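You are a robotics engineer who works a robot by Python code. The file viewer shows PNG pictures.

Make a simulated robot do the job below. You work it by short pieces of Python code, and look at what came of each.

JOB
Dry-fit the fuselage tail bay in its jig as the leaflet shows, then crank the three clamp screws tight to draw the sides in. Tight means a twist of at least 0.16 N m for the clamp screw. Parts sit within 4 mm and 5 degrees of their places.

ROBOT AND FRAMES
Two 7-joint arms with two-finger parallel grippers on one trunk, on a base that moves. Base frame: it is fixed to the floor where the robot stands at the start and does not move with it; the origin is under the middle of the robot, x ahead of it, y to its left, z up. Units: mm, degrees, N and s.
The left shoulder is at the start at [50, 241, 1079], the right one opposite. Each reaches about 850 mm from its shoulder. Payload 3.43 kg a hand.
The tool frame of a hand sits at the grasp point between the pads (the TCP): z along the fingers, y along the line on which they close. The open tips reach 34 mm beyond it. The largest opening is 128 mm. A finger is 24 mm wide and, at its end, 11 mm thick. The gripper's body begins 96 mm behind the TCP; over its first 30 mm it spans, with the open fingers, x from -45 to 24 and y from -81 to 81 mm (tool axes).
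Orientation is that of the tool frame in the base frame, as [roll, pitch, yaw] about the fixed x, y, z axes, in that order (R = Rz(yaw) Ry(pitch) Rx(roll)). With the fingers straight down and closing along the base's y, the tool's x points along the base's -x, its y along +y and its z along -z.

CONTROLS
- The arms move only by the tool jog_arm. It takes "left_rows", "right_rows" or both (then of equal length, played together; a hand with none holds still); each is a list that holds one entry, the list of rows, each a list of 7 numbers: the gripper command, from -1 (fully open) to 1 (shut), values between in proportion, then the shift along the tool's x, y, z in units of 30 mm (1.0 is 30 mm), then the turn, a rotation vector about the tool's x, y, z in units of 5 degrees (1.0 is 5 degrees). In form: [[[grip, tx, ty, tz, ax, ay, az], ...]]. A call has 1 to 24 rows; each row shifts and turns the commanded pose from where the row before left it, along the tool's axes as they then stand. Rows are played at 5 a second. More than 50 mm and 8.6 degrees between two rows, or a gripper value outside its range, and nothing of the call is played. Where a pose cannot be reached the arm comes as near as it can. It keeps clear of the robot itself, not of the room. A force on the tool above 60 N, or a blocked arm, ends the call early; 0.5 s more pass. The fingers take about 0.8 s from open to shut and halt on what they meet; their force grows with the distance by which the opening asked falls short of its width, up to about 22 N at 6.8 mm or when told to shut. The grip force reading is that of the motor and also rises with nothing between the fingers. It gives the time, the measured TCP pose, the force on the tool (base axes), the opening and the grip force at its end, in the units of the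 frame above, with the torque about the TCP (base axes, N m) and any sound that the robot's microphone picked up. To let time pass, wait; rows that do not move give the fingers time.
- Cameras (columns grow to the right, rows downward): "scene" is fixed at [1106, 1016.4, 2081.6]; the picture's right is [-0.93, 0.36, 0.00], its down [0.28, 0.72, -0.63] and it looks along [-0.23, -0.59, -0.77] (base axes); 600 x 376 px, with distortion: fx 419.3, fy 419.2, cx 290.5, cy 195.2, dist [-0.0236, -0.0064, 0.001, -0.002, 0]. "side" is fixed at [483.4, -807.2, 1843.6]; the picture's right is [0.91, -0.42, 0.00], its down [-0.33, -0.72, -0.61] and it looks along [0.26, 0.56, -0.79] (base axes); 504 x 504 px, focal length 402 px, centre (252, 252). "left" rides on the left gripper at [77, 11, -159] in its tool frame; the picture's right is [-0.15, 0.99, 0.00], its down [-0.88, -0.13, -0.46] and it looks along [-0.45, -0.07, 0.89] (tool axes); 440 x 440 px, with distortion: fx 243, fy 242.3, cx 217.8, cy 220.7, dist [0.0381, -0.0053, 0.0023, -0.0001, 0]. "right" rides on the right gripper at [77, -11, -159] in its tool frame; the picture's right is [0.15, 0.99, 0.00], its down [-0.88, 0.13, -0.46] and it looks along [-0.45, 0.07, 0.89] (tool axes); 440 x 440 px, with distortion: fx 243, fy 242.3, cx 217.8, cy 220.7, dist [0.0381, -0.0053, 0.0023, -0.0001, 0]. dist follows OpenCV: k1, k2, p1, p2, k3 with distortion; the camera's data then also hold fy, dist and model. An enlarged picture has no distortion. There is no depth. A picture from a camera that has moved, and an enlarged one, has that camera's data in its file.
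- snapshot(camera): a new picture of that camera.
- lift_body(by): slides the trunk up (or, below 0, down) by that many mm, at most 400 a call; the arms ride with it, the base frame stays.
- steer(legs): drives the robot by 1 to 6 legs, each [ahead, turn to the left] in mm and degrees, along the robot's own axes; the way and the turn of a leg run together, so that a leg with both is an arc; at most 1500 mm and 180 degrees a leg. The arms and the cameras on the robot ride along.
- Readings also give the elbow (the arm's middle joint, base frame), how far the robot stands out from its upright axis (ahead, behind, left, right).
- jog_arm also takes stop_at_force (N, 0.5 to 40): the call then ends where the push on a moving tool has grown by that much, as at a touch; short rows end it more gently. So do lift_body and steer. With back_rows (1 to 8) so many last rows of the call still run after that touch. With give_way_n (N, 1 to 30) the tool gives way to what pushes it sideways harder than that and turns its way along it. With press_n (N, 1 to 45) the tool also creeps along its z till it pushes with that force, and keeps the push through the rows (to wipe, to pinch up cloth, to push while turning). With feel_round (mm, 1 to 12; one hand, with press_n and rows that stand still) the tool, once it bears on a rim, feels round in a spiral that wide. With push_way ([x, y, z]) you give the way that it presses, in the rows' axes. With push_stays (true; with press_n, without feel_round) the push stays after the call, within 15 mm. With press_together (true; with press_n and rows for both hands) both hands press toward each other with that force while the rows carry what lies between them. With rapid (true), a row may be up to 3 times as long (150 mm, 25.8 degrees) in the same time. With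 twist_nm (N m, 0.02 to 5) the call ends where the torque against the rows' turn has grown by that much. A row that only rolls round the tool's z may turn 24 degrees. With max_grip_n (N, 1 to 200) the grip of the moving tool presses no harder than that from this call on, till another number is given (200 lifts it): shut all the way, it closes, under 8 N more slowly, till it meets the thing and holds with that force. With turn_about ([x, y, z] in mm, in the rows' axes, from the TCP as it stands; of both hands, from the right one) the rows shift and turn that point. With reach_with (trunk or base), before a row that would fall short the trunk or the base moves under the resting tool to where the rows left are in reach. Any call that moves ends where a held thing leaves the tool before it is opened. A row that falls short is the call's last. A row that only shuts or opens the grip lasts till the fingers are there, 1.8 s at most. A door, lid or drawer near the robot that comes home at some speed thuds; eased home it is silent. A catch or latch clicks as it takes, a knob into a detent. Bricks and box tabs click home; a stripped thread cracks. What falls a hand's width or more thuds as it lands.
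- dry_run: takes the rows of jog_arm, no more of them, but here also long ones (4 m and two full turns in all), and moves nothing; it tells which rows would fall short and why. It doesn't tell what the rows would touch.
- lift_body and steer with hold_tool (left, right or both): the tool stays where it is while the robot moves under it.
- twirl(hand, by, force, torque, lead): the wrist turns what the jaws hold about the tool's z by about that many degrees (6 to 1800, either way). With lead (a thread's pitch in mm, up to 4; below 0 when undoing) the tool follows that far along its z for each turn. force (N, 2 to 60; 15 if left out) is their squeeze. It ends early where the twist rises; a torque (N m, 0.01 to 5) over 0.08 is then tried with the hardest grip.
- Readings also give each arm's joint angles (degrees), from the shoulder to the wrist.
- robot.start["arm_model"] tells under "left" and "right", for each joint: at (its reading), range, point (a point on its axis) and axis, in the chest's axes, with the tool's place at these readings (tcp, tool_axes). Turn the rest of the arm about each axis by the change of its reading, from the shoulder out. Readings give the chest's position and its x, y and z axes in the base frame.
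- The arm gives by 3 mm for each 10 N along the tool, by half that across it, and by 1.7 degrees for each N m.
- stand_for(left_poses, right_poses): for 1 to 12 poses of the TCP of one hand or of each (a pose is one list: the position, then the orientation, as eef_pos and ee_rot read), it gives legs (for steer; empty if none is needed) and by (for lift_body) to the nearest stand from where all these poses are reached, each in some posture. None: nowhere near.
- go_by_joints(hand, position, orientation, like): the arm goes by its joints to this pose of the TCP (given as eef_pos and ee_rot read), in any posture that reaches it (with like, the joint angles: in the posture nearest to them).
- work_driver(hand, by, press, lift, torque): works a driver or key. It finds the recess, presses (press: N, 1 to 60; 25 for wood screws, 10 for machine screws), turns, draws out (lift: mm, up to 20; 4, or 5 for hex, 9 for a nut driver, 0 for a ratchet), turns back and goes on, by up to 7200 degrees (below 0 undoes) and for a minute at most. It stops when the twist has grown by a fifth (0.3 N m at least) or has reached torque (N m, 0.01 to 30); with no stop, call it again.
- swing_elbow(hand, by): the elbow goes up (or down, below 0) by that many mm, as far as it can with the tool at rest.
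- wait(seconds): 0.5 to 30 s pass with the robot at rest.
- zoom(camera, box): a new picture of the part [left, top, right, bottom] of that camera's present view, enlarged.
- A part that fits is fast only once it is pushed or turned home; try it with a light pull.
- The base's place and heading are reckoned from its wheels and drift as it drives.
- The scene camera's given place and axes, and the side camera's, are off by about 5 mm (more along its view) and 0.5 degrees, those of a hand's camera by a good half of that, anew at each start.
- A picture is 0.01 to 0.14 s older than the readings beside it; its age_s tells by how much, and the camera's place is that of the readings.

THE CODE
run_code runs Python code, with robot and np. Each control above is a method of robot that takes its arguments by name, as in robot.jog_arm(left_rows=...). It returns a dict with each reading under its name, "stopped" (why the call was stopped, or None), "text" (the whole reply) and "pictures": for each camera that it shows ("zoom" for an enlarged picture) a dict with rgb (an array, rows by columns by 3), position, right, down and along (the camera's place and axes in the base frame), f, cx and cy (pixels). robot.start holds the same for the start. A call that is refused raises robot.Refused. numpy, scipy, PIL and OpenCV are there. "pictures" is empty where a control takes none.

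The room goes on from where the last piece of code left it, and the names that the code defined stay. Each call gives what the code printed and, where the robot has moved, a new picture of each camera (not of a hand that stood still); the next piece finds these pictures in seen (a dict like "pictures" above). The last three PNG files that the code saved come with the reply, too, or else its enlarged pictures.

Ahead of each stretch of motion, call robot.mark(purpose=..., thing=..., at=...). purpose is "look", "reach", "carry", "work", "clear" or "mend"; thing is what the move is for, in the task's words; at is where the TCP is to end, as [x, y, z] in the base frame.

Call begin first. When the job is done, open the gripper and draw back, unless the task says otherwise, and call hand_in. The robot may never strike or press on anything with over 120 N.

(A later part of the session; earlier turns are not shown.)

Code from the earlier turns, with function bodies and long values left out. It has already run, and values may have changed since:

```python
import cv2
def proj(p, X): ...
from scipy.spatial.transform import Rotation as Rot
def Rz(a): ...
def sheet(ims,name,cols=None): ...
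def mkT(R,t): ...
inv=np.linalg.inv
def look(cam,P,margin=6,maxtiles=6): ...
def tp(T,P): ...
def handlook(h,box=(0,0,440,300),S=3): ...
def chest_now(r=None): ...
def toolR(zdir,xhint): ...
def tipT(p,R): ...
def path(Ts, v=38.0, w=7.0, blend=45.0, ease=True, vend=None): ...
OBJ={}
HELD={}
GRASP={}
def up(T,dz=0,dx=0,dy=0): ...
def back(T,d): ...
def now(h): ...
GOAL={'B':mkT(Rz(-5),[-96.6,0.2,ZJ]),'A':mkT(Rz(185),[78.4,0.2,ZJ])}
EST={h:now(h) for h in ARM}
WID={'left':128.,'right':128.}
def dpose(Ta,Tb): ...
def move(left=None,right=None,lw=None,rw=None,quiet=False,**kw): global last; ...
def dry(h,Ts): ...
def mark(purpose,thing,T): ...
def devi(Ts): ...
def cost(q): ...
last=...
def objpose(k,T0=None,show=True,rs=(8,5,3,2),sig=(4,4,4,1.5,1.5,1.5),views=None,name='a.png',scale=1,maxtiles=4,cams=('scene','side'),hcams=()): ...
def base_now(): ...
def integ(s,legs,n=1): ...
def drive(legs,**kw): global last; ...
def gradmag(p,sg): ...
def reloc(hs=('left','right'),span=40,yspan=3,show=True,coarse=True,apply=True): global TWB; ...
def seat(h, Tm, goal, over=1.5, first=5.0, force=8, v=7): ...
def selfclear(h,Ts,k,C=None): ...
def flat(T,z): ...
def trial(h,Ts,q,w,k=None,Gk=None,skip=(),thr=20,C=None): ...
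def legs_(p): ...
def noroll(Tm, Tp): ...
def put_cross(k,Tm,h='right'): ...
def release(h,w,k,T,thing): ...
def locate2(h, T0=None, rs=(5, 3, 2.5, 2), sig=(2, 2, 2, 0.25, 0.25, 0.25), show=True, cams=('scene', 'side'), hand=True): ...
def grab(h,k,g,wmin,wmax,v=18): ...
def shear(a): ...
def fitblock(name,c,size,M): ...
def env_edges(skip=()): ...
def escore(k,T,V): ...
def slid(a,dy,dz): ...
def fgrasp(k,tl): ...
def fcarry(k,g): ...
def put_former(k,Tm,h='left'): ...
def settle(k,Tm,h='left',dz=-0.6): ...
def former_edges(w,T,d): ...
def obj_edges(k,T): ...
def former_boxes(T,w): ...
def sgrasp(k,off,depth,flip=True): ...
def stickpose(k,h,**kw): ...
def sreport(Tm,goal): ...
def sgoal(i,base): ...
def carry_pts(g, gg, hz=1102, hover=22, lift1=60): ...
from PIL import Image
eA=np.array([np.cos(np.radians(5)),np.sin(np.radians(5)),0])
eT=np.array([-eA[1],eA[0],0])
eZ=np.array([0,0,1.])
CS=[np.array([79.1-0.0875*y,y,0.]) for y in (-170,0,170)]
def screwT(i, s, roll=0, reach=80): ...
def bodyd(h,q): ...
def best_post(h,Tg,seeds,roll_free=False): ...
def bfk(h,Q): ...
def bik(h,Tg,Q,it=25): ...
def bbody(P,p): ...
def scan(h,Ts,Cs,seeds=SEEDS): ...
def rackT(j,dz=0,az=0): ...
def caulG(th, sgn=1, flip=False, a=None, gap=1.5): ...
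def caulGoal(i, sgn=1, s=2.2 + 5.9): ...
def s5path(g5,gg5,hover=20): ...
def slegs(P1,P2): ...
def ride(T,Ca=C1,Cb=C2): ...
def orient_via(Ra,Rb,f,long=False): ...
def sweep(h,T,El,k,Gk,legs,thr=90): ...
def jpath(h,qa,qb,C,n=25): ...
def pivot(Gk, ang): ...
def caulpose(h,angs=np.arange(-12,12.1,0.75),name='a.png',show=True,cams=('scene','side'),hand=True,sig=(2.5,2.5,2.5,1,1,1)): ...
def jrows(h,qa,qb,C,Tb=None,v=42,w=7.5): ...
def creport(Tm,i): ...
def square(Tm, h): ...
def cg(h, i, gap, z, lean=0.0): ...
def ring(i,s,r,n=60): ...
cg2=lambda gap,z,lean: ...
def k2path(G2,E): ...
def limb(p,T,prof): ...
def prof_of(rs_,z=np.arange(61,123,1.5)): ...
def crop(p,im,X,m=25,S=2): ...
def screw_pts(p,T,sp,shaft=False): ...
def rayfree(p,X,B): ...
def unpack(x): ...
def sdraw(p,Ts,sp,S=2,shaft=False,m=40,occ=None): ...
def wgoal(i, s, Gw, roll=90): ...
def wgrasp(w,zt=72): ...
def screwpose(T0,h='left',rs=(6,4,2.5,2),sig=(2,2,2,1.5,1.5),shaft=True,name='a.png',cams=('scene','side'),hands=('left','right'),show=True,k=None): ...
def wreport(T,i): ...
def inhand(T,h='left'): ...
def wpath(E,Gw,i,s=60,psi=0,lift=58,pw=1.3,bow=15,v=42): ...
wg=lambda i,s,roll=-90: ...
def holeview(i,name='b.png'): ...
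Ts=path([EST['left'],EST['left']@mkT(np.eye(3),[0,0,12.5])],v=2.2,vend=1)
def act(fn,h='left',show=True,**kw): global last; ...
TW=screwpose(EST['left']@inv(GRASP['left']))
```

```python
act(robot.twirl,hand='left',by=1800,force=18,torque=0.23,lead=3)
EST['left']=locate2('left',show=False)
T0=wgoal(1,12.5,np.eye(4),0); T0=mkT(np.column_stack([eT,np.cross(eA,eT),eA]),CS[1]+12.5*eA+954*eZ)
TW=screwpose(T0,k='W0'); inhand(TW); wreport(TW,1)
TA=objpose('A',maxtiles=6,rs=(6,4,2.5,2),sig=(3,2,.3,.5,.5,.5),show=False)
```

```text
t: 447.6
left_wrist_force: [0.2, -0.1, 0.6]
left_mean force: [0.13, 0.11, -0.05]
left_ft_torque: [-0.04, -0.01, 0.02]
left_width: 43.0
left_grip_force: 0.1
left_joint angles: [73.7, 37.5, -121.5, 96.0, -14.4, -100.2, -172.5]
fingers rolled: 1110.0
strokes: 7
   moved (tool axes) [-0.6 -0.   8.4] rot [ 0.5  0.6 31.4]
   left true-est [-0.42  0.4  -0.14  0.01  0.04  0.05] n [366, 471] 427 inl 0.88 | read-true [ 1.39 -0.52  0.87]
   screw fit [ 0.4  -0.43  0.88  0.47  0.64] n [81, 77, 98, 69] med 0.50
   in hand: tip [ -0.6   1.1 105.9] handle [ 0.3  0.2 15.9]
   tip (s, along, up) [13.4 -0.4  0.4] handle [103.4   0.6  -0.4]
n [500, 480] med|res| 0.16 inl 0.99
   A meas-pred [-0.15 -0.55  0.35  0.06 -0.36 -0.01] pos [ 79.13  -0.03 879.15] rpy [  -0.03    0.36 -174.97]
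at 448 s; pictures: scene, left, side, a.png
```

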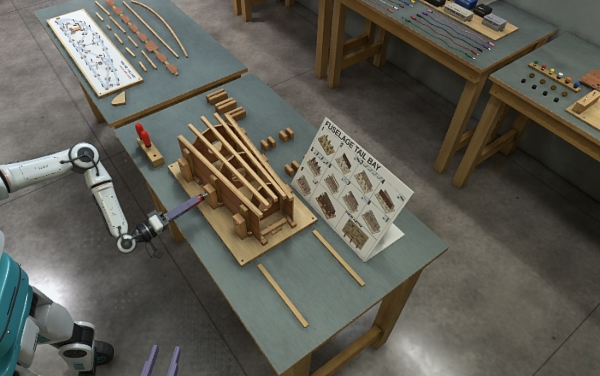

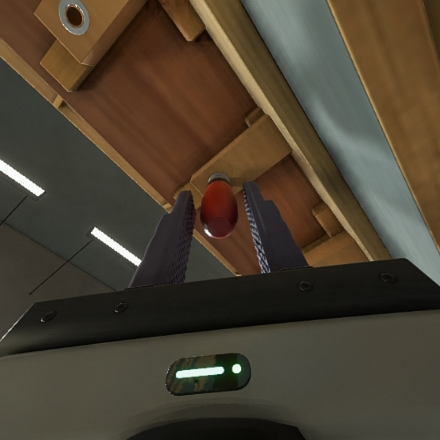

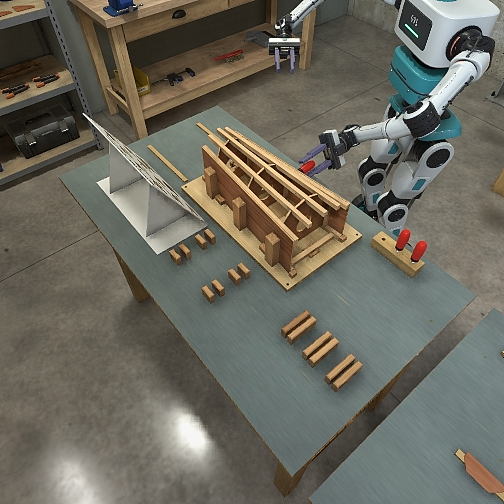

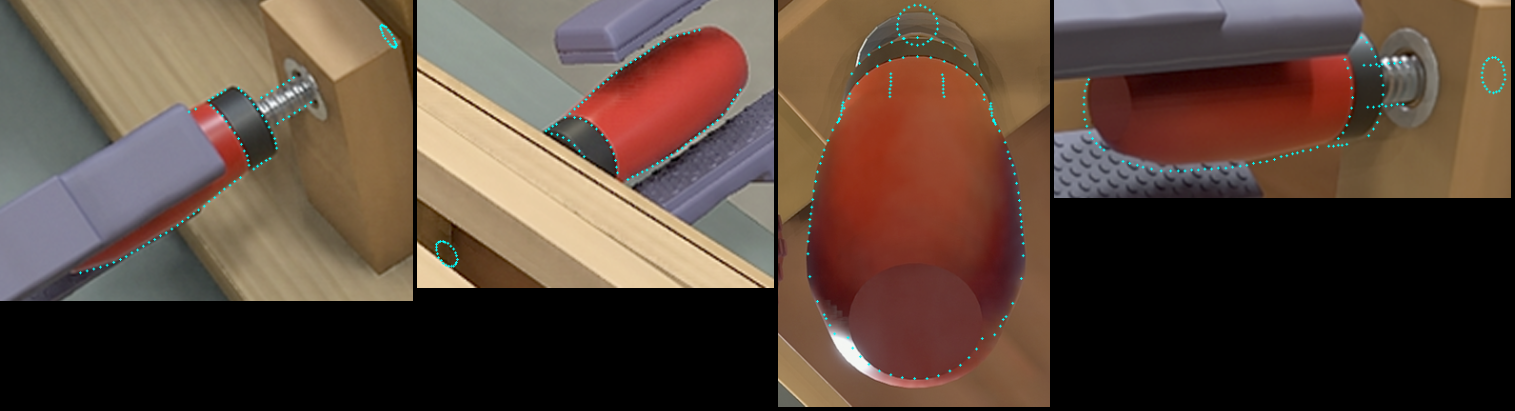

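```python
print(last['stopped']); print(last['text'])
p=look('scene',np.array([[100,-250,878],[100,250,878],[-100,-250,1060],[-100,250,1060.],[200,0,950]]),margin=4,maxtiles=9)
Image.fromarray((255*(p['rgb']/255.)**0.7).astype(np.uint8)).save('a.png')
```

```text
None
t: 447.6
left_eef_pos: [1104.4, 44.5, 952.8]
left_ee_rot: [-89.1, 31.5, 108.0]
left_wrist_force: [0.2, -0.1, 0.6]
left_mean force: [0.13, 0.11, -0.05]
left_ft_torque: [-0.04, -0.01, 0.02]
left_width: 43.0
left_grip_force: 0.1
left_joint angles: [73.7, 37.5, -121.5, 96.0, -14.4, -100.2, -172.5]
left_elbow: [1365.2, -110.3, 1140.5]
right_eef_pos: [1289.6, 552.0, 1019.3]
right_ee_rot: [179.3, -79.1, -116.5]
right_wrist_force: [0.1, -0.1, 0.7]
right_mean force: [0.15, 0.07, 0.07]
right_ft_torque: [0.0, 0.03, -0.03]
right_width: 46.4
right_grip_force: 0.1
right_joint angles: [90.6, 55.7, -122.8, 75.3, 15.1, 59.8, -119.9]
right_elbow: [1655.5, 749.3, 1216.6]
trunk travel left (down, up): [-396.0, 5.0]
robot x, y, heading: [1757.7, 212.6, 164.9]
stands out: [632.0, 280.0, 490.0, 555.0]
chest position: [1757.9, 214.8, 1224.5]
chest axes: [[-0.9659, 0.2588, 0.0], [-0.2588, -0.9659, 0.0], [0.0, 0.0, 1.0]]
fingers rolled: 1110.0
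strokes: 7
at 448 s; pictures: a.png
```

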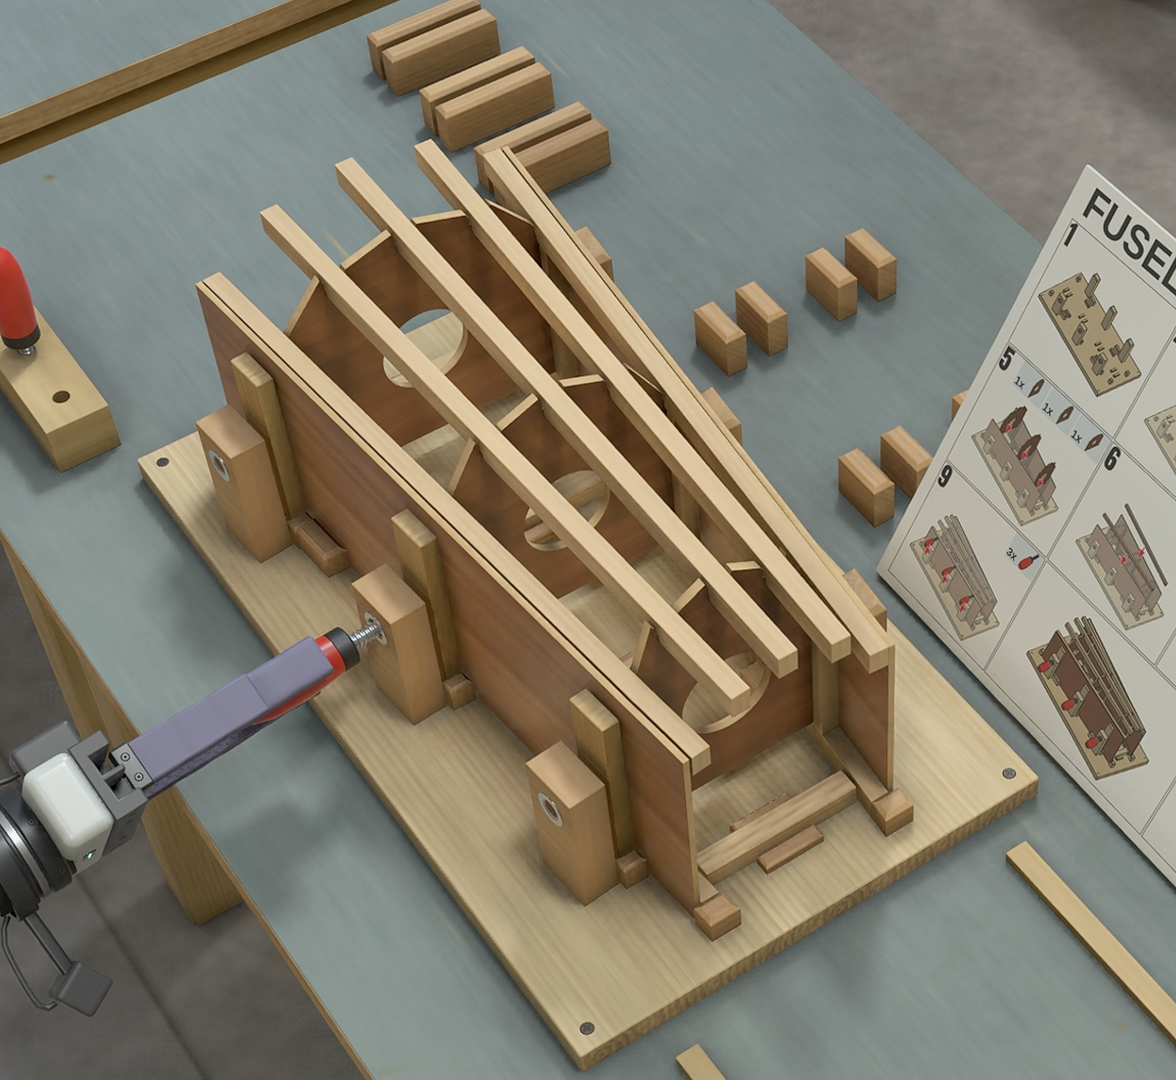

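```python
act(robot.twirl,hand='left',by=720,force=18,torque=0.23,lead=3)
print(last['stopped'])
EST['left']=locate2('left',show=False)
def wnom(i,s): return mkT(np.column_stack([eT,np.cross(eA,eT),eA]),CS[i]+s*eA+954*eZ)
TW=screwpose(wnom(1,12),k='W0'); inhand(TW); wreport(TW,1)
TA=objpose('A',maxtiles=6,rs=(6,4,2.5,2),sig=(3,2,.3,.5,.5,.5),show=False)
```

```text
t: 469.7
left_wrist_force: [-0.1, 0.3, 0.4]
left_mean force: [-0.22, 0.17, 0.12]
left_ft_torque: [0.0, -0.01, -0.01]
left_width: 44.4
left_grip_force: 0.0
left_joint angles: [52.0, 42.3, -91.0, 95.7, -31.9, -93.1, -106.8]
fingers rolled: 134.0
strokes: 3
stopped: the twist at the wrist rose to the torque asked for
   moved (tool axes) [0.9 0.6 2.8] rot [ -0.   -0.4 -82.3]
the twist at the wrist rose to the torque asked for
   left true-est [ 1.2  -0.45  0.81 -0.09  0.17 -0.07] n [300, 433] 663 inl 0.90 | read-true [ 0.18 -0.07  0.06]
   screw fit [ 0.51  0.07  0.17 -0.53  0.64] n [121, 59, 101, 107] med 0.50
   in hand: tip [ -1.4   0.6 105.5] handle [ 0.7 -0.  15.5]
   tip (s, along, up) [12.2 -0.3 -0.4] handle [102.2   0.7   0.4]
n [497, 475] med|res| 0.25 inl 0.91
   A meas-pred [-0.66 -0.84  0.27  0.08 -0.94 -0.01] pos [ 78.62  -0.32 879.07] rpy [   0.      0.95 -174.98]
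at 470 s; pictures: scene, left, side, a.png
```

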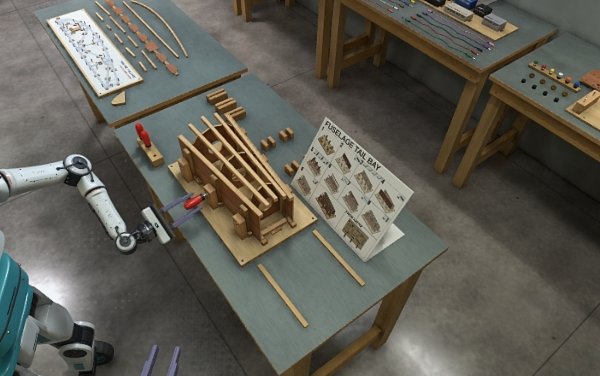

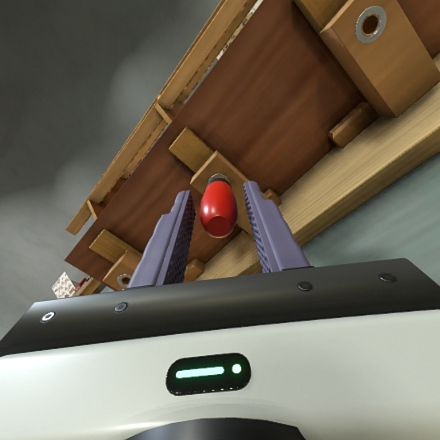

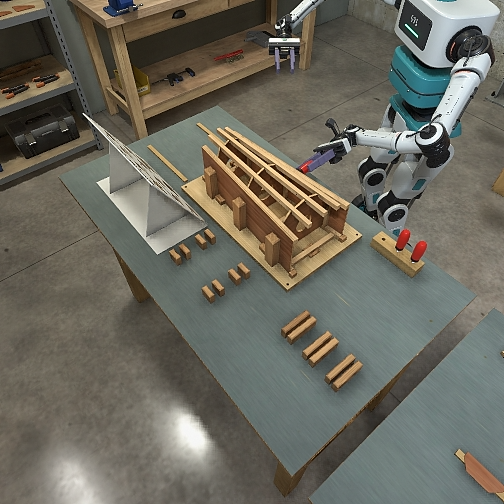

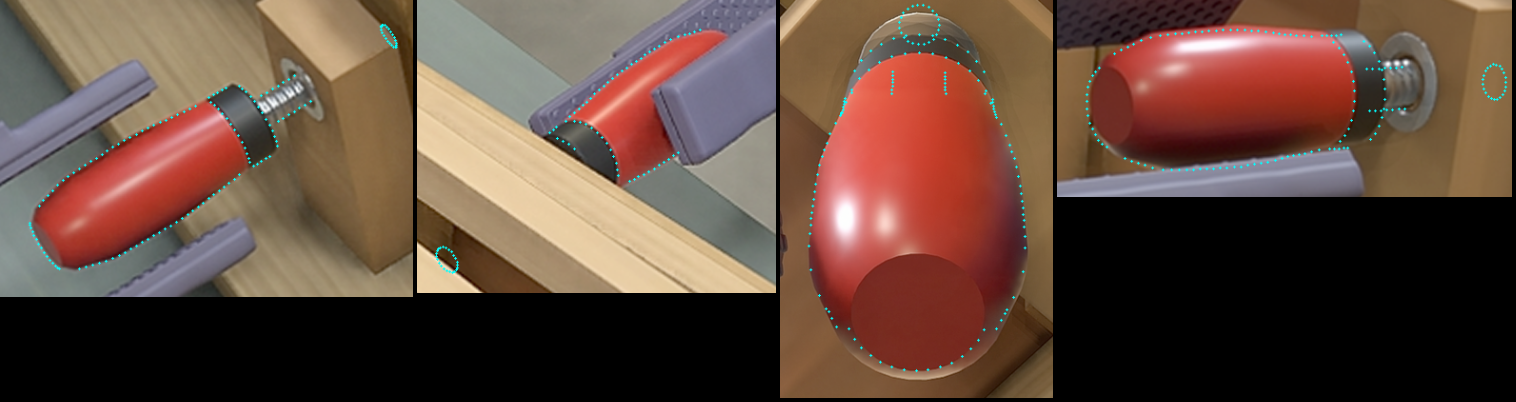

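```python
OBJ['W0']=TW; del HELD['left']
import io,contextlib
def survey(keys,upd=False):
    out={}
    for kk in keys:
        with contextlib.redirect_stdout(io.StringIO()) as f: T=objpose(kk,OBJ[kk],maxtiles=6,rs=(5,3,2.5,2),sig=(3,3,3,1,1,1),show=False)
        print(kk,f.getvalue().split('\n')[0],'pos',T[:3,3].round(1),'d',dpose(OBJ[kk],T).round(1),'' if kk not in GOAL else 'vs goal '+str(dpose(GOAL[kk],T).round(1))); out[kk]=T
        if upd: OBJ[kk]=T
    return out
print(GOAL.keys())
R1=survey(['A','B','Fw','Fm','Fn','S4','S2','S3','S1','S5','C1','C2','C3','C4'])
Image.new('RGB',(8,8)).save('a.png')
```

```text
dict_keys(['B', 'A', 'C2', 'C1', 'C4', 'C3', 'Fw', 'Fm', 'Fn'])
A n [275, 351] med|res| 0.32 inl 0.72 pos [ 78.1   0.1 877.1] d [-1.2 -0.5 -1.7 -0.6  0.4  0.2] vs goal [-0.7  0.1 -1.7 -0.6  0.4  0.2]
B n [460, 492] med|res| 0.30 inl 0.88 pos [-96.5   0.5 878.5] d [ 0.   0.4 -0.3  0.1 -0.1  0.1] vs goal [ 0.1  0.3 -0.3  0.1 -0.1  0.1]
Fw n [92, 111] med|res| 0.10 inl 0.99 pos [ -10.  -170.8  895. ] d [-0.3 -0.1  0.1 -0.  -0.2 -0.1] vs goal [-1.2 -1.   0.2  0.  -0.2 -0.2]
Fm n [86, 90] med|res| 0.13 inl 0.96 pos [-10.   -0.8 895. ] d [-0.4 -0.1  0.1  0.  -0.2 -0.1] vs goal [-0.7 -1.   0.2  0.1 -0.2 -0.1]
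Fn n [96, 51] med|res| 0.16 inl 0.95 pos [-10.5 170.  895. ] d [-0.4 -0.2 -0.  -0.1 -0.  -0.1] vs goal [-1.2  0.3  0.2  0.4 -0.  -0.1]
S4 n [450, 342] med|res| 0.17 inl 0.98 pos [ -88.4   -0.8 1021.3] d [-0.3  0.2  0.2  0.   0.3 -0.1] 
S2 n [336, 236] med|res| 0.16 inl 0.83 pos [  69.    -0.2 1023. ] d [-0.2  0.5  1.9  0.9 -5.1 -0.3] 
S3 n [484, 490] med|res| 0.24 inl 0.98 pos [ -52.7   -0.1 1051.2] d [-0.4  0.2  0.1 -0.  -0.8 -0.1] 
S1 n [476, 462] med|res| 0.16 inl 0.97 pos [  32.1   -1.8 1051. ] d [-0.4 -0.5  0.2 -0.  -0.2 -0.1] 
S5 n [482, 485] med|res| 0.24 inl 0.98 pos [  -9.7   -1.8 1061.2] d [-0.4 -0.8  0.   0.  -1.  -0.1] 
C1 n [4, 0] med|res| 0.03 inl 1.00 pos [ -9.3  75.2 886.7] d [-0.   0.1 -0.  -0.   0.   0. ] vs goal [  -0.     0.1   -0.    -0.    -0.  -180. ]
C2 n [81, 0] med|res| 0.07 inl 1.00 pos [ -9.1 218.3 886.5] d [ 0.2  0.  -0.2 -0.  -0.2 -0. ] vs goal [ 0.2  0.3 -0.2 -0.  -0.2 -0. ]
C3 n [0, 126] med|res| 0.07 inl 0.98 pos [  -9.8 -218.3  885.7] d [-0.5 -0.3 -1.  -0.1  0.  -0.4] vs goal [ -0.5  -0.3  -1.    0.    0.1 179.6]
C4 n [0, 13] med|res| 0.08 inl 0.95 pos [-10.1 -75.2 886.5] d [ 0.  -0.2 -0.2 -0.   0.  -0. ] vs goal [  -0.8   -0.2   -0.2   -0.    -0.  -180. ]
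at 470 s; pictures: a.png
```

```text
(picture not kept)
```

```python
OBJ['A']=TA
T2=objpose('S2',R1['S2'],maxtiles=6,rs=(5,3,2.5,2),sig=(3,3,3,1,5,1),name='a.png')
print(dpose(OBJ['S2'],T2)); print([ (tp(T2,[u,0,0])-tp(OBJ['S2'],[u,0,0])).round(1) for u in (-240,-170,0,170,240)], tp(OBJ['S2'],[240,0,0]))
ims=[]
for c,Pc in (('scene',[48,240,1020]),('side',[90,-240,1020]),('scene',[90,-240,1020])):
    p=look(c,np.array([Pc])+np.array([[-25,-25,-25],[25,25,25]]),margin=2,maxtiles=1); q=proj(p,np.array([Pc],float))[0].astype(int)
    im=p['rgb'][max(q[1]-90,0):q[1]+90,max(q[0]-90,0):q[0]+90]; ims.append(cv2.resize((255*(im/255.)**0.7).astype(np.uint8),None,fx=2.7,fy=2.7,interpolation=cv2.INTER_CUBIC))
sheet(ims,'b.png')
p=handlook('right',(165,50,355,140),S=6); Image.fromarray((255*(p['rgb']/255.)**0.7).astype(np.uint8)).save('c.png')
```

```text
n [334, 234] med|res| 0.15 inl 0.83
   S2 meas-pred [-0.03  0.03 -0.09  0.01 -0.05 -0.  ] pos [  69.     -0.16 1022.87] rpy [  5.2    0.5  -85.18]
[-0.23  0.51  1.77  0.95 -5.14 -0.31]
[array([1. , 0.6, 3.9]), array([0.6, 0.6, 3.2]), array([-0.2,  0.5,  1.8]), array([-1.1,  0.4,  0.3]), array([-1.4,  0.4, -0.3])] [  90.62 -239.71 1021.1 ]
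at 470 s; pictures: a.png, b.png, c.png
```

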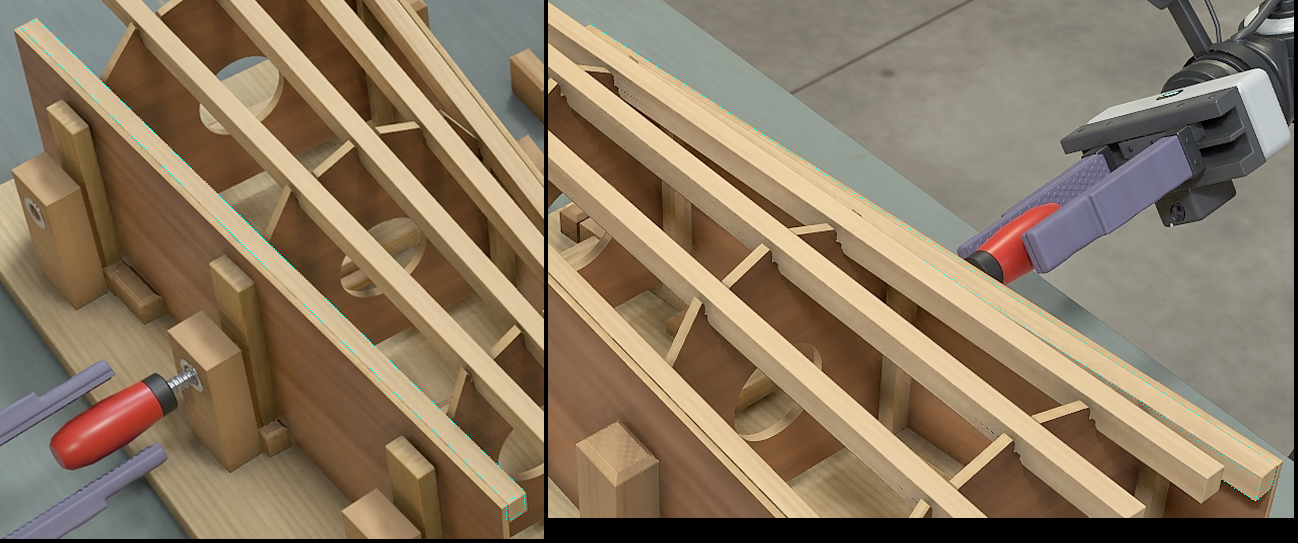

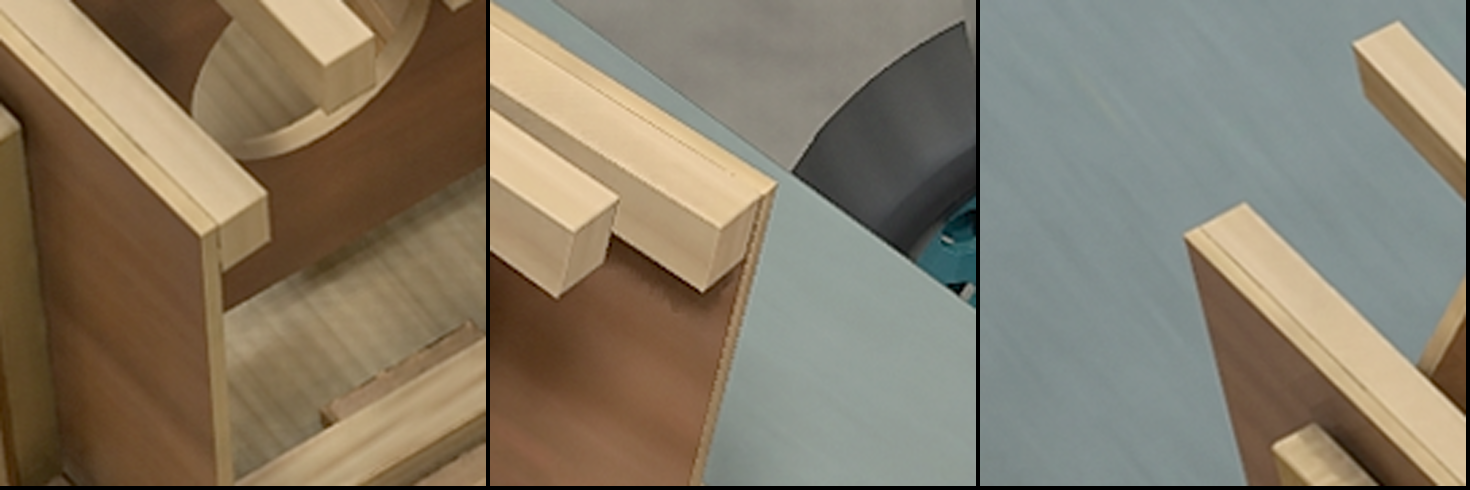

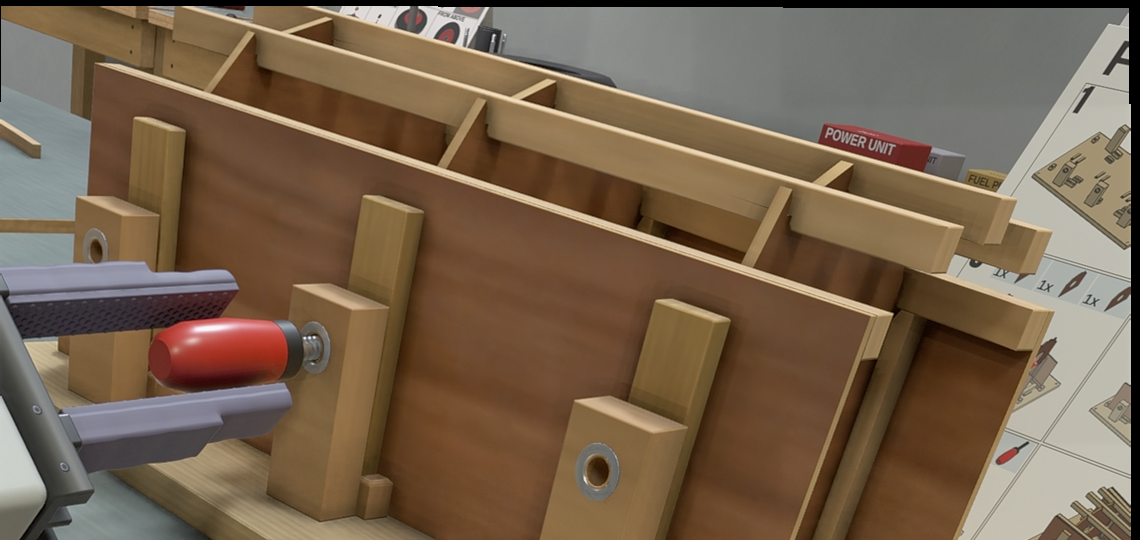

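```python
OBJ['S2']=up(OBJ['S2'],0,-0.5,0)
for kk in ('K1','K2','K3'): OBJ[kk]=up(OBJ[kk],0,*(-1.5*eA[:2]))
EL=EST['left']; qL=np.array(last['left_joint angles']); CF=chest_now()
def toRack(E,gW,hov=60):
    b=back(E,62); h1=up(gW,hov+32); o=lambda f:orient_via(E[:3,:3],gW[:3,:3],f); tb=tp(b,[0,0,34]); t1=tp(h1,[0,0,34]); pts=[E,b]
    for f,fo,off in ((0.2,0.25,[0,0,12]),(0.5,0.65,[-12,0,12]),(0.8,0.92,[-5,0,8])):
        pts.append(tipT(tb+(t1-tb)*f+off,o(fo)))
    return path(pts+[h1,up(gW,hov)],v=42,w=7.5,blend=22)
gW=wgrasp('W1'); GW=inv(OBJ['W1'])@gW
LA=toRack(EL,gW); q1,El=trial('left',LA+[gW],qL,44,thr=40,skip=('table',))
for i,psi,pw,bow in ((0,15,1.3,8),(2,0,1.6,25)):
    LB=wpath(gW,GW,i,psi=psi,pw=pw,bow=bow); q2,El=trial('left',LB,q1,28,k='W1',Gk=GW,thr=50,skip=('table','srack'))
    dry('left',LA[1::2]+[gW]+LB[1::2]+[LB[-1],wgoal(i,12,GW,-90)])
Image.new('RGB',(8,8)).save('a.png')
```

```text
left rows 25 maxerr 0.0 margin [ 90.  30.  55.  34. 114.   1.  33.] end q [  71.   35.   60.   40.  -47. -102. -126.] elbow z min 986
   near: fing-W0 -3.3@3, fing-W1 7.8@24, fing-W2 28.8@24, fing-srack 32.1@24, fing-fpost0 35.9@15
left rows 17 maxerr 0.0 margin [ 56.   3.  63.  13. 115.   2.   9.] end q [ -10.  -20.   32.  117.   19.   -9. -119.] elbow z min 916
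   near: held-fpost0 15.9@14, held-W2 27.0@0, fing-W2 28.5@0, held-K2 46.5@14
dry: left hand would fall short: row 19, 22 (row 19: the arm would meet the robot's body; short by 20.0 mm and 7.0 degrees; another posture of the arm reaches the last pose; with reach_with the robot looks for a place from which the rows are in reach)
left rows 19 maxerr 0.0 margin [78.  2. 89. 26. 72.  2. 40.] end q [ 20. -13. -21.  71. -92. -57.  -5.] elbow z min 943
   near: held-W0 -13.3@11, held-fpost2 16.1@18, fing-W0 17.3@12, held-W2 27.0@0, fing-W2 28.5@0, held-fpost1 32.4@12, held-fpost0 38.1@6, held-K3 47.3@18
dry: left hand would fall short: row 18, 20 (row 18: the arm would meet the robot's body; short by 61.0 mm and 10.0 degrees; another posture of the arm reaches the last pose; with reach_with the robot looks for a place from which the rows are in reach)
at 470 s; pictures: scene, side, a.png
```

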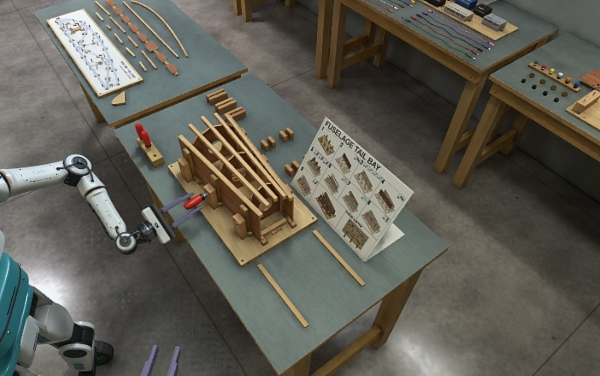

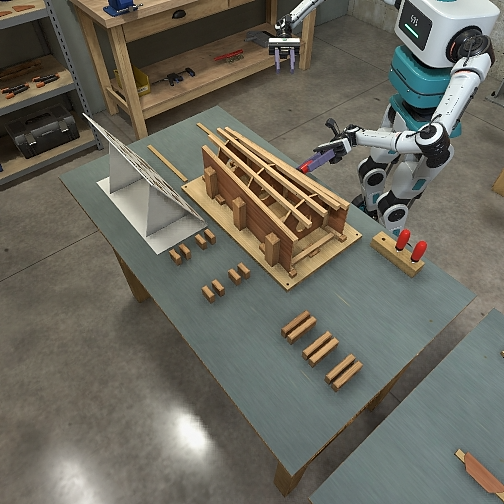

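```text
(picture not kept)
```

```python
def rollof(E):   # roll about the tool's z from the camera-toward-minus-y pose, 0..360 biased
    R0=toolR(-eA,eZ)@Rz(-90); x=R0.T@E[:3,0]; a=np.degrees(np.arctan2(x[1],x[0])); return a if a>-135 else a+360
def toRack(E,gW,hov=60,pts_=((0.2,0.22,[0,0,25]),(0.5,0.62,[-12,0,25]),(0.8,0.92,[-5,0,10]))):
    b=back(E,70); h1=up(gW,hov+32); r0=rollof(E); Ra=E[:3,:3]@Rz(-r0); tb=tp(b,[0,0,34]); t1=tp(h1,[0,0,34]); pts=[E,b]
    for f,fo,off in pts_:
        pts.append(tipT(tb+(t1-tb)*f+off,orient_via(Ra,gW[:3,:3],fo)@Rz(r0*(1-fo))))
    return path(pts+[h1,up(gW,hov)],v=42,w=7.8,blend=14)
print(rollof(EL))
LA=toRack(EL,gW); q1,El=trial('left',LA+[gW],qL,44,thr=40,skip=('table',))
def wpath(E,Gw,i,s=60,psi=0,lift=58,pw=1.3,bow=15,hi=20,v=42):
    hv=wgoal(i,s,Gw,-90); t0=tp(up(E,lift)@inv(Gw),[0,0,0]); t1=tp(hv@inv(Gw),[0,0,0]); pts=[E]+([up(E,lift)] if lift else [])
    Ra=E[:3,:3]; Rb=hv[:3,:3]
    for f in (0.15,0.3,0.45,0.6,0.75,0.88):
        R=Rz(-psi*np.sin(np.pi*f**1.3))@orient_via(Ra,Rb,f**pw)
        t=t0+(t1-t0)*f+np.array([bow,0,hi])*np.sin(np.pi*f**(1.5 if hi>30 else 1))
        pts.append(mkT(R,t-R@inv(Gw)[:3,3]))
    return path(pts+[hv],v=v,w=7.2,blend=25,vend=3.5)
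for i,psi,pw,bow,hi in ((0,15,1.3,8,20),(2,0,1.6,15,65)):
    LB=wpath(gW,GW,i,psi=psi,pw=pw,bow=bow,hi=hi); q2,El=trial('left',LB,q1,28,k='W1',Gk=GW,thr=50,skip=('table','srack'))
    dry('left',LA[1::2]+[gW]+LB[1::2]+[LB[-1],wgoal(i,12,GW,-90)])
Image.new('RGB',(8,8)).save('a.png')
```

```text
129.15490276472423
left rows 26 maxerr 0.0 margin [92. 63. 55. 15. 90.  8. 63.] end q [ 65.  68. -47.  40.  69. -95. -92.] elbow z min 1063
   near: fing-W0 2.8@0, fing-W1 7.8@25, fing-W2 28.8@25, fing-srack 32.1@25
left rows 17 maxerr 0.0 margin [97. 33. 27. 13. 75. 14. 80.] end q [  61.   69. -118.  117.  -36.  -97.   40.] elbow z min 1156
   near: held-fpost0 15.9@14, held-W2 27.0@0, fing-W2 28.5@0, held-K2 46.5@14
dry: every row is in reach
left rows 19 maxerr 0.0 margin [97. 35. 56. 26. 91. 12. 80.] end q [ 56.  12. -91.  71. -28. -97.  18.] elbow z min 1053
   near: held-fpost2 16.1@18, held-fpost0 25.4@6, held-W2 27.0@0, fing-W2 28.5@0, held-W0 31.2@11, held-fpost1 39.3@12, held-K3 47.3@18, fing-W0 49.1@13
dry: every row is in reach
at 470 s; pictures: scene, side, a.png
```

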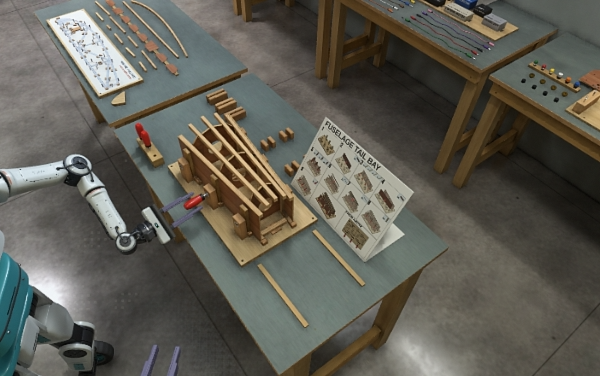

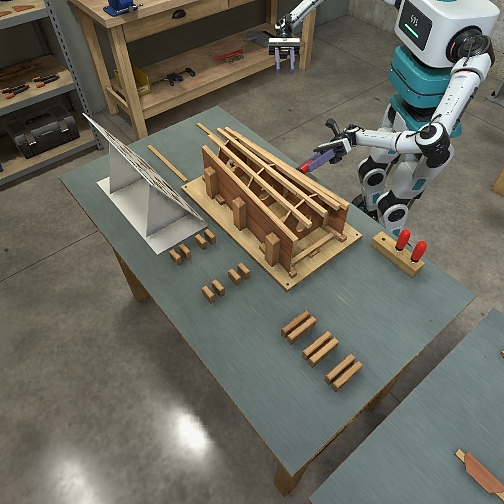

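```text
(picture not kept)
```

```python
LA=toRack(EL,gW,hov=58); 
if dry('left',LA):
    mark('reach','clamp screw',gW)
    WID['left']=44.4
    move(left=LA,lw=46)
    EST['left']=locate2('left',show=False); print(dpose(gW,EST['left']))
    Image.new('RGB',(8,8)).save('a.png')
```

```text
dry: every row is in reach
t 476.2 stopped: None | chest [ 874.2   33.5 1229.4] []
  left [ 182.3 -387.3 1026.7] read-est [ 2.2  2.8  2.  -0.1 -0.3 -0.4] w 46.2 gf 0.1 F [0.1 0.6 0.5] M [-0.01 -0.01  0.01] q [72, 67, -44, 41, 63, -104, -93] elb [ 474. -344. 1202.]
   left true-est [ 2.16  1.69  1.36 -0.13 -0.29 -0.27] n [429, 354] 182 inl 0.93 | read-true [0.06 1.13 0.6 ]
[ 2.16  1.69 59.36 -0.13 -0.29 -0.27]
at 476 s; pictures: scene, left, side, a.png
```

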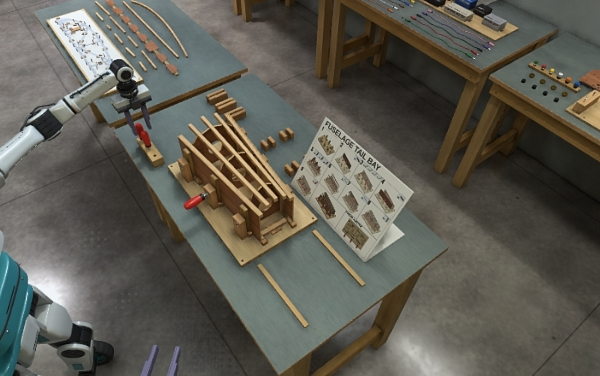

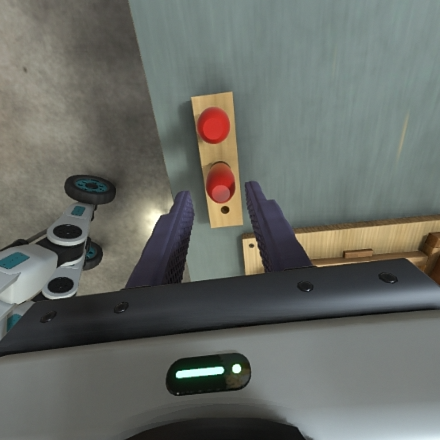

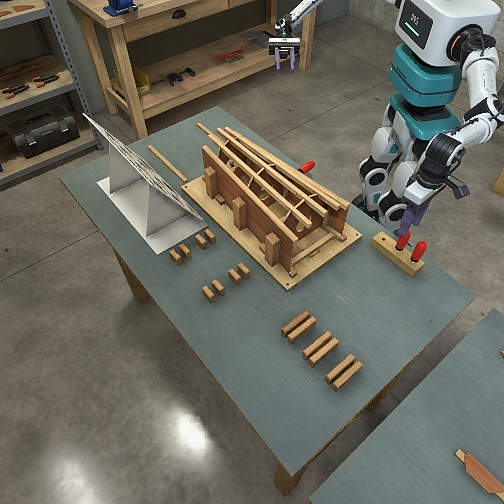

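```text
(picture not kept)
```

```python
tgt=up(gW,-0.5,0.6,0.6)
move(left=path([EST['left'],up(tgt,45),tgt],v=16,blend=5),lw=46)
EST['left']=locate2('left',show=False); print(dpose(gW,EST['left']))
Image.new('RGB',(8,8)).save('a.png')
```

```text
t 477.7 stopped: None | chest [ 874.    33.6 1229.4] []
  left [ 179.  -389.3  965.8] read-est [-1.7  0.2 -0.4  0.2  0.1  0.2] w 46.2 gf 0.0 F [ 0.2  0.2 -1.1] M [ 0.    0.   -0.03] q [62, 67, -42, 40, 67, -96, -92] elb [ 474. -345. 1181.]
   left true-est [-1.09 -0.89 -0.75  0.05  0.04  0.23] n [435, 319] 65 inl 0.93 | read-true [-0.61  1.1   0.31]
[-0.49 -0.29 -1.25  0.05  0.04  0.23]
at 478 s; pictures: scene, left, side, a.png
```

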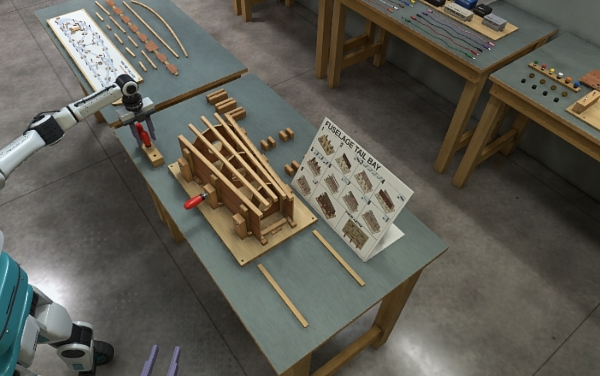

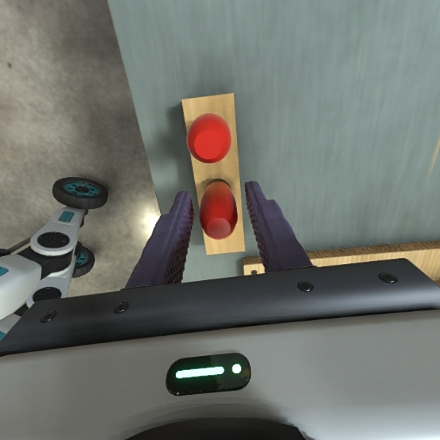

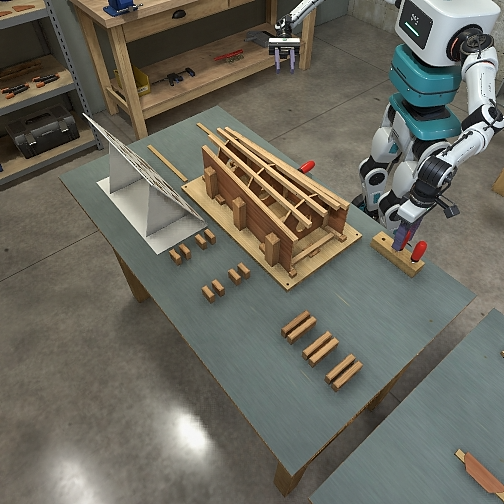

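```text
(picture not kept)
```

```python
EL=EST['left']; GW=inv(OBJ['W1'])@EL; GW[:2,3]*=[0,1]; qL=np.array(last['left_joint angles'])
LB=wpath(EL,GW,2,s=56,psi=0,pw=1.6,bow=18,hi=55,lift=74,v=38)
print([(tp(T@inv(GW),[0,0,0])-OBJ['W1'][:3,3]).round(1).tolist() for T in LB[:5]])
q2,El=trial('left',LB,qL,28,k='W1',Gk=GW,thr=50,skip=('table','srack'))
if dry('left',LB+[wgoal(2,12,GW,-90)]):
    move(left=[EL],lw=0)
    if 25<last['left_width']<31:
        HELD['left']='W1'; GRASP['left']=GW.copy(); mark('carry','clamp screw',wgoal(2,24,GW,-90))
        move(left=LB,lw=0)
        EST['left']=locate2('left',show=False); wreport(EST['left']@inv(GRASP['left']),2)
        TW=screwpose(EST['left']@inv(GRASP['left'])); inhand(TW); wreport(TW,2); holeview(2)
```

```text
[[-0.5, 0.0, 15.7], [-0.5, 0.1, 51.7], [-1.5, 15.2, 75.1], [-3.9, 50.2, 81.5], [-6.1, 86.0, 87.5]]
left rows 21 maxerr 0.0 margin [97. 35. 59. 27. 94.  9. 79.] end q [ 55.  12. -88.  70. -30. -95.  16.] elbow z min 1048
   near: held-fpost2 12.1@20, held-W0 26.5@13, held-W2 27.0@0, held-fpost0 27.1@8, fing-W2 28.2@0, held-fpost1 36.7@14, held-K3 43.3@20, fing-W0 43.4@14
dry: every row is in reach
t 478.9 stopped: None | chest [ 874.1   33.6 1229.4] []
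  left [ 178.7 -389.2  965.9] read-est [-0.9  1.2  0.4  0.   0.2 -0.2] w 28.0 gf 21.3 F [ 0.   0.2 -0.5] M [-0.   -0.02  0.  ] q [62, 67, -42, 40, 67, -96, -92] elb [ 474. -345. 1181.]
t 483.6 stopped: None | chest [ 874.1   33.5 1229.2] []
  left [224.  182.9 954.3] read-est [-0.4 -0.8  0.5  0.1  0.1 -0.5] w 28.0 gf 22.1 F [ 0.7 -0.6 -0.3] M [ 0.02 -0.02  0.  ] q [53, 12, -87, 71, -32, -94, 16] elb [ 478.  -84. 1046.]
   left true-est [-0.1  -0.66 -0.39  0.14  0.12 -0.32] n [336, 425] 421 inl 0.90 | read-true [-0.3  -0.18  0.92]
   tip (s, along, up) [55.8 -0.1 -0.2] handle [145.8  -0.6  -0.4]
   screw fit [ 0.03 -0.17  0.26 -0.34 -0.54] n [116, 105, 113, 103] med 0.47
   in hand: tip [  0.4  -0.8 104.5] handle [-0.2  0.1 14.5]
   tip (s, along, up) [56.1 -0.7 -0.9] handle [146.1  -0.6  -0.3]
at 484 s; pictures: scene, left, side, a.png, b.png
```

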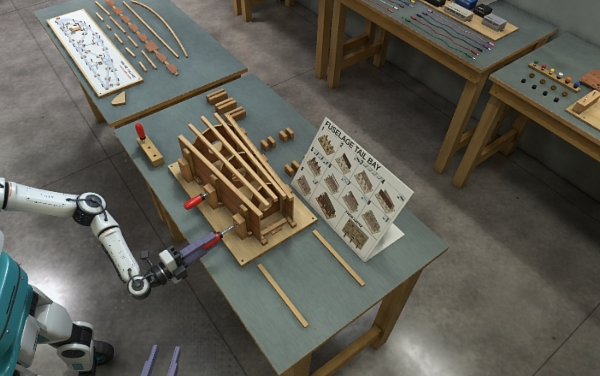

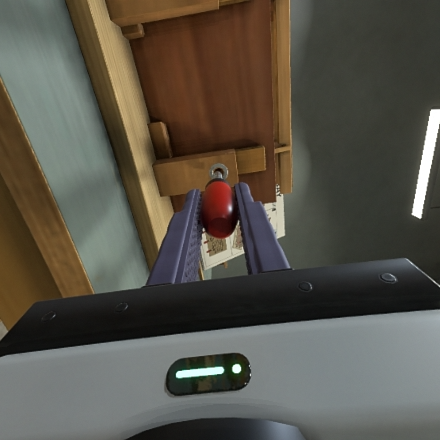

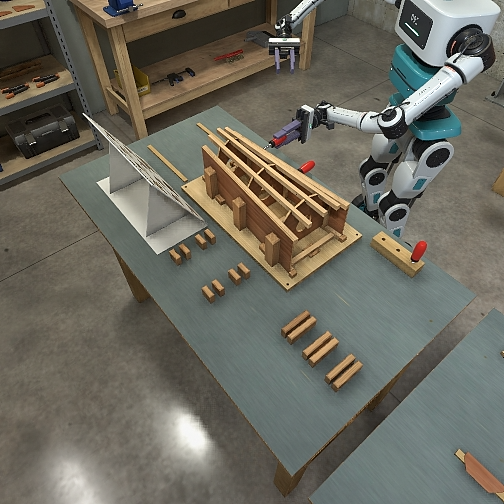

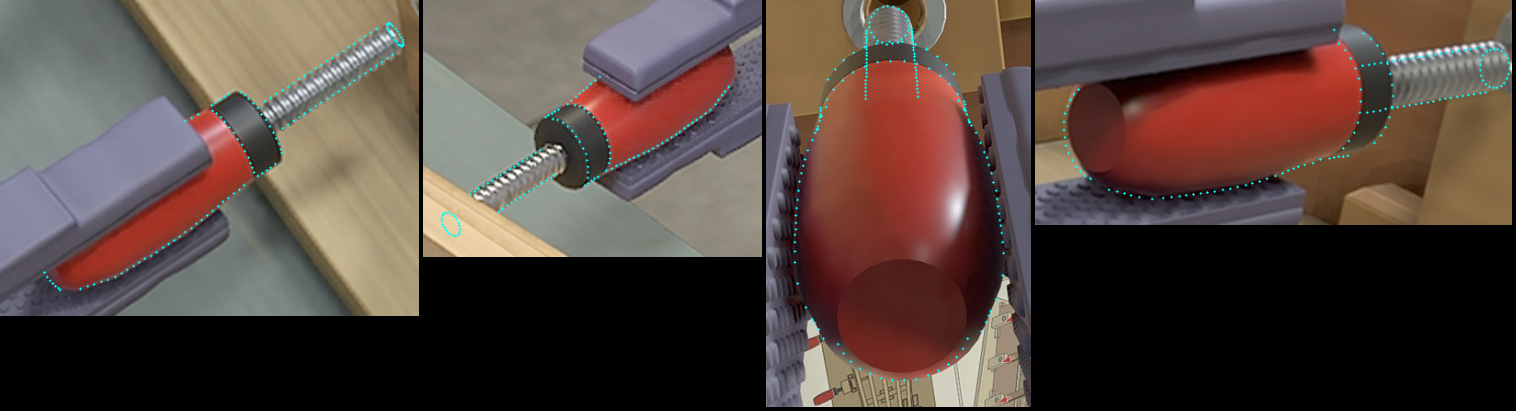

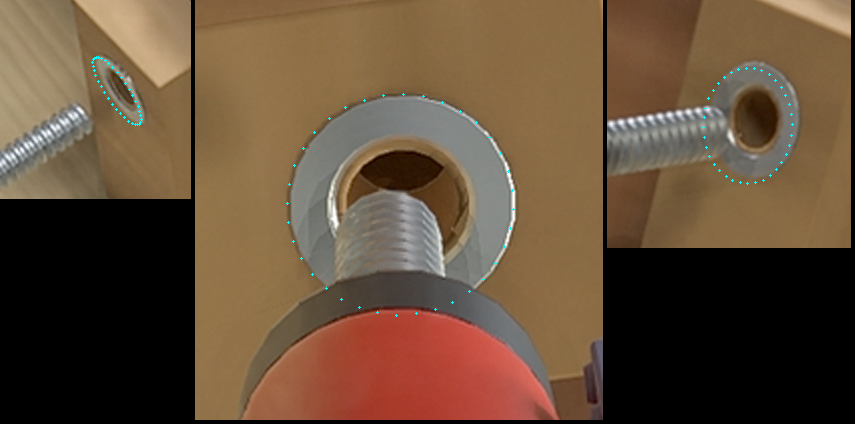

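```python
GRASP['left']=inv(TW)@EST['left']
def feed(i,dz=0.2):
    a=path([EST['left'],up(wg(i,50),dz),up(wg(i,27),dz)],v=4,blend=1,vend=1.5); b=path([a[-1],up(wg(i,20),dz)],v=1.8,ease=False)
    move(left=a+b,lw=0,stop_at_force=4.5)
    EST['left']=locate2('left',show=False)
    T=screwpose(EST['left']@inv(GRASP['left'])); inhand(T); wreport(T,i); return T
TW=feed(2)
```

```text
t 486.7 stopped: stopped in row 13 (left hand): the force on the tool changed by as much as was asked; the commanded pose now lies on the row's line, as far along as the tool got | chest [ 874.1   33.6 1229.2] []
  left [193.4 181.8 954.8] read-est [-0.3 -0.1  0.9 -0.  -0.1 -0.2] w 28.1 gf 22.4 F [ 1.8  0.2 -0.4] M [ 0.03  0.12 -0.05] q [55, 11, -86, 64, -31, -89, 17] elb [ 476.  -77. 1055.]
   left true-est [-1.18 -0.25 -0.3  -0.12 -0.1  -0.03] n [340, 411] 359 inl 0.91 | read-true [0.88 0.18 1.19]
   screw fit [-0.11  0.03 -0.23 -0.15  0.33] n [97, 74, 99, 84] med 0.47
   in hand: tip [  0.6  -0.3 104.7] handle [-0.3  0.1 14.7]
   tip (s, along, up) [24.1 -0.2  0.4] handle [114.1   0.6   0.1]
at 487 s; pictures: scene, left, side, a.png
```

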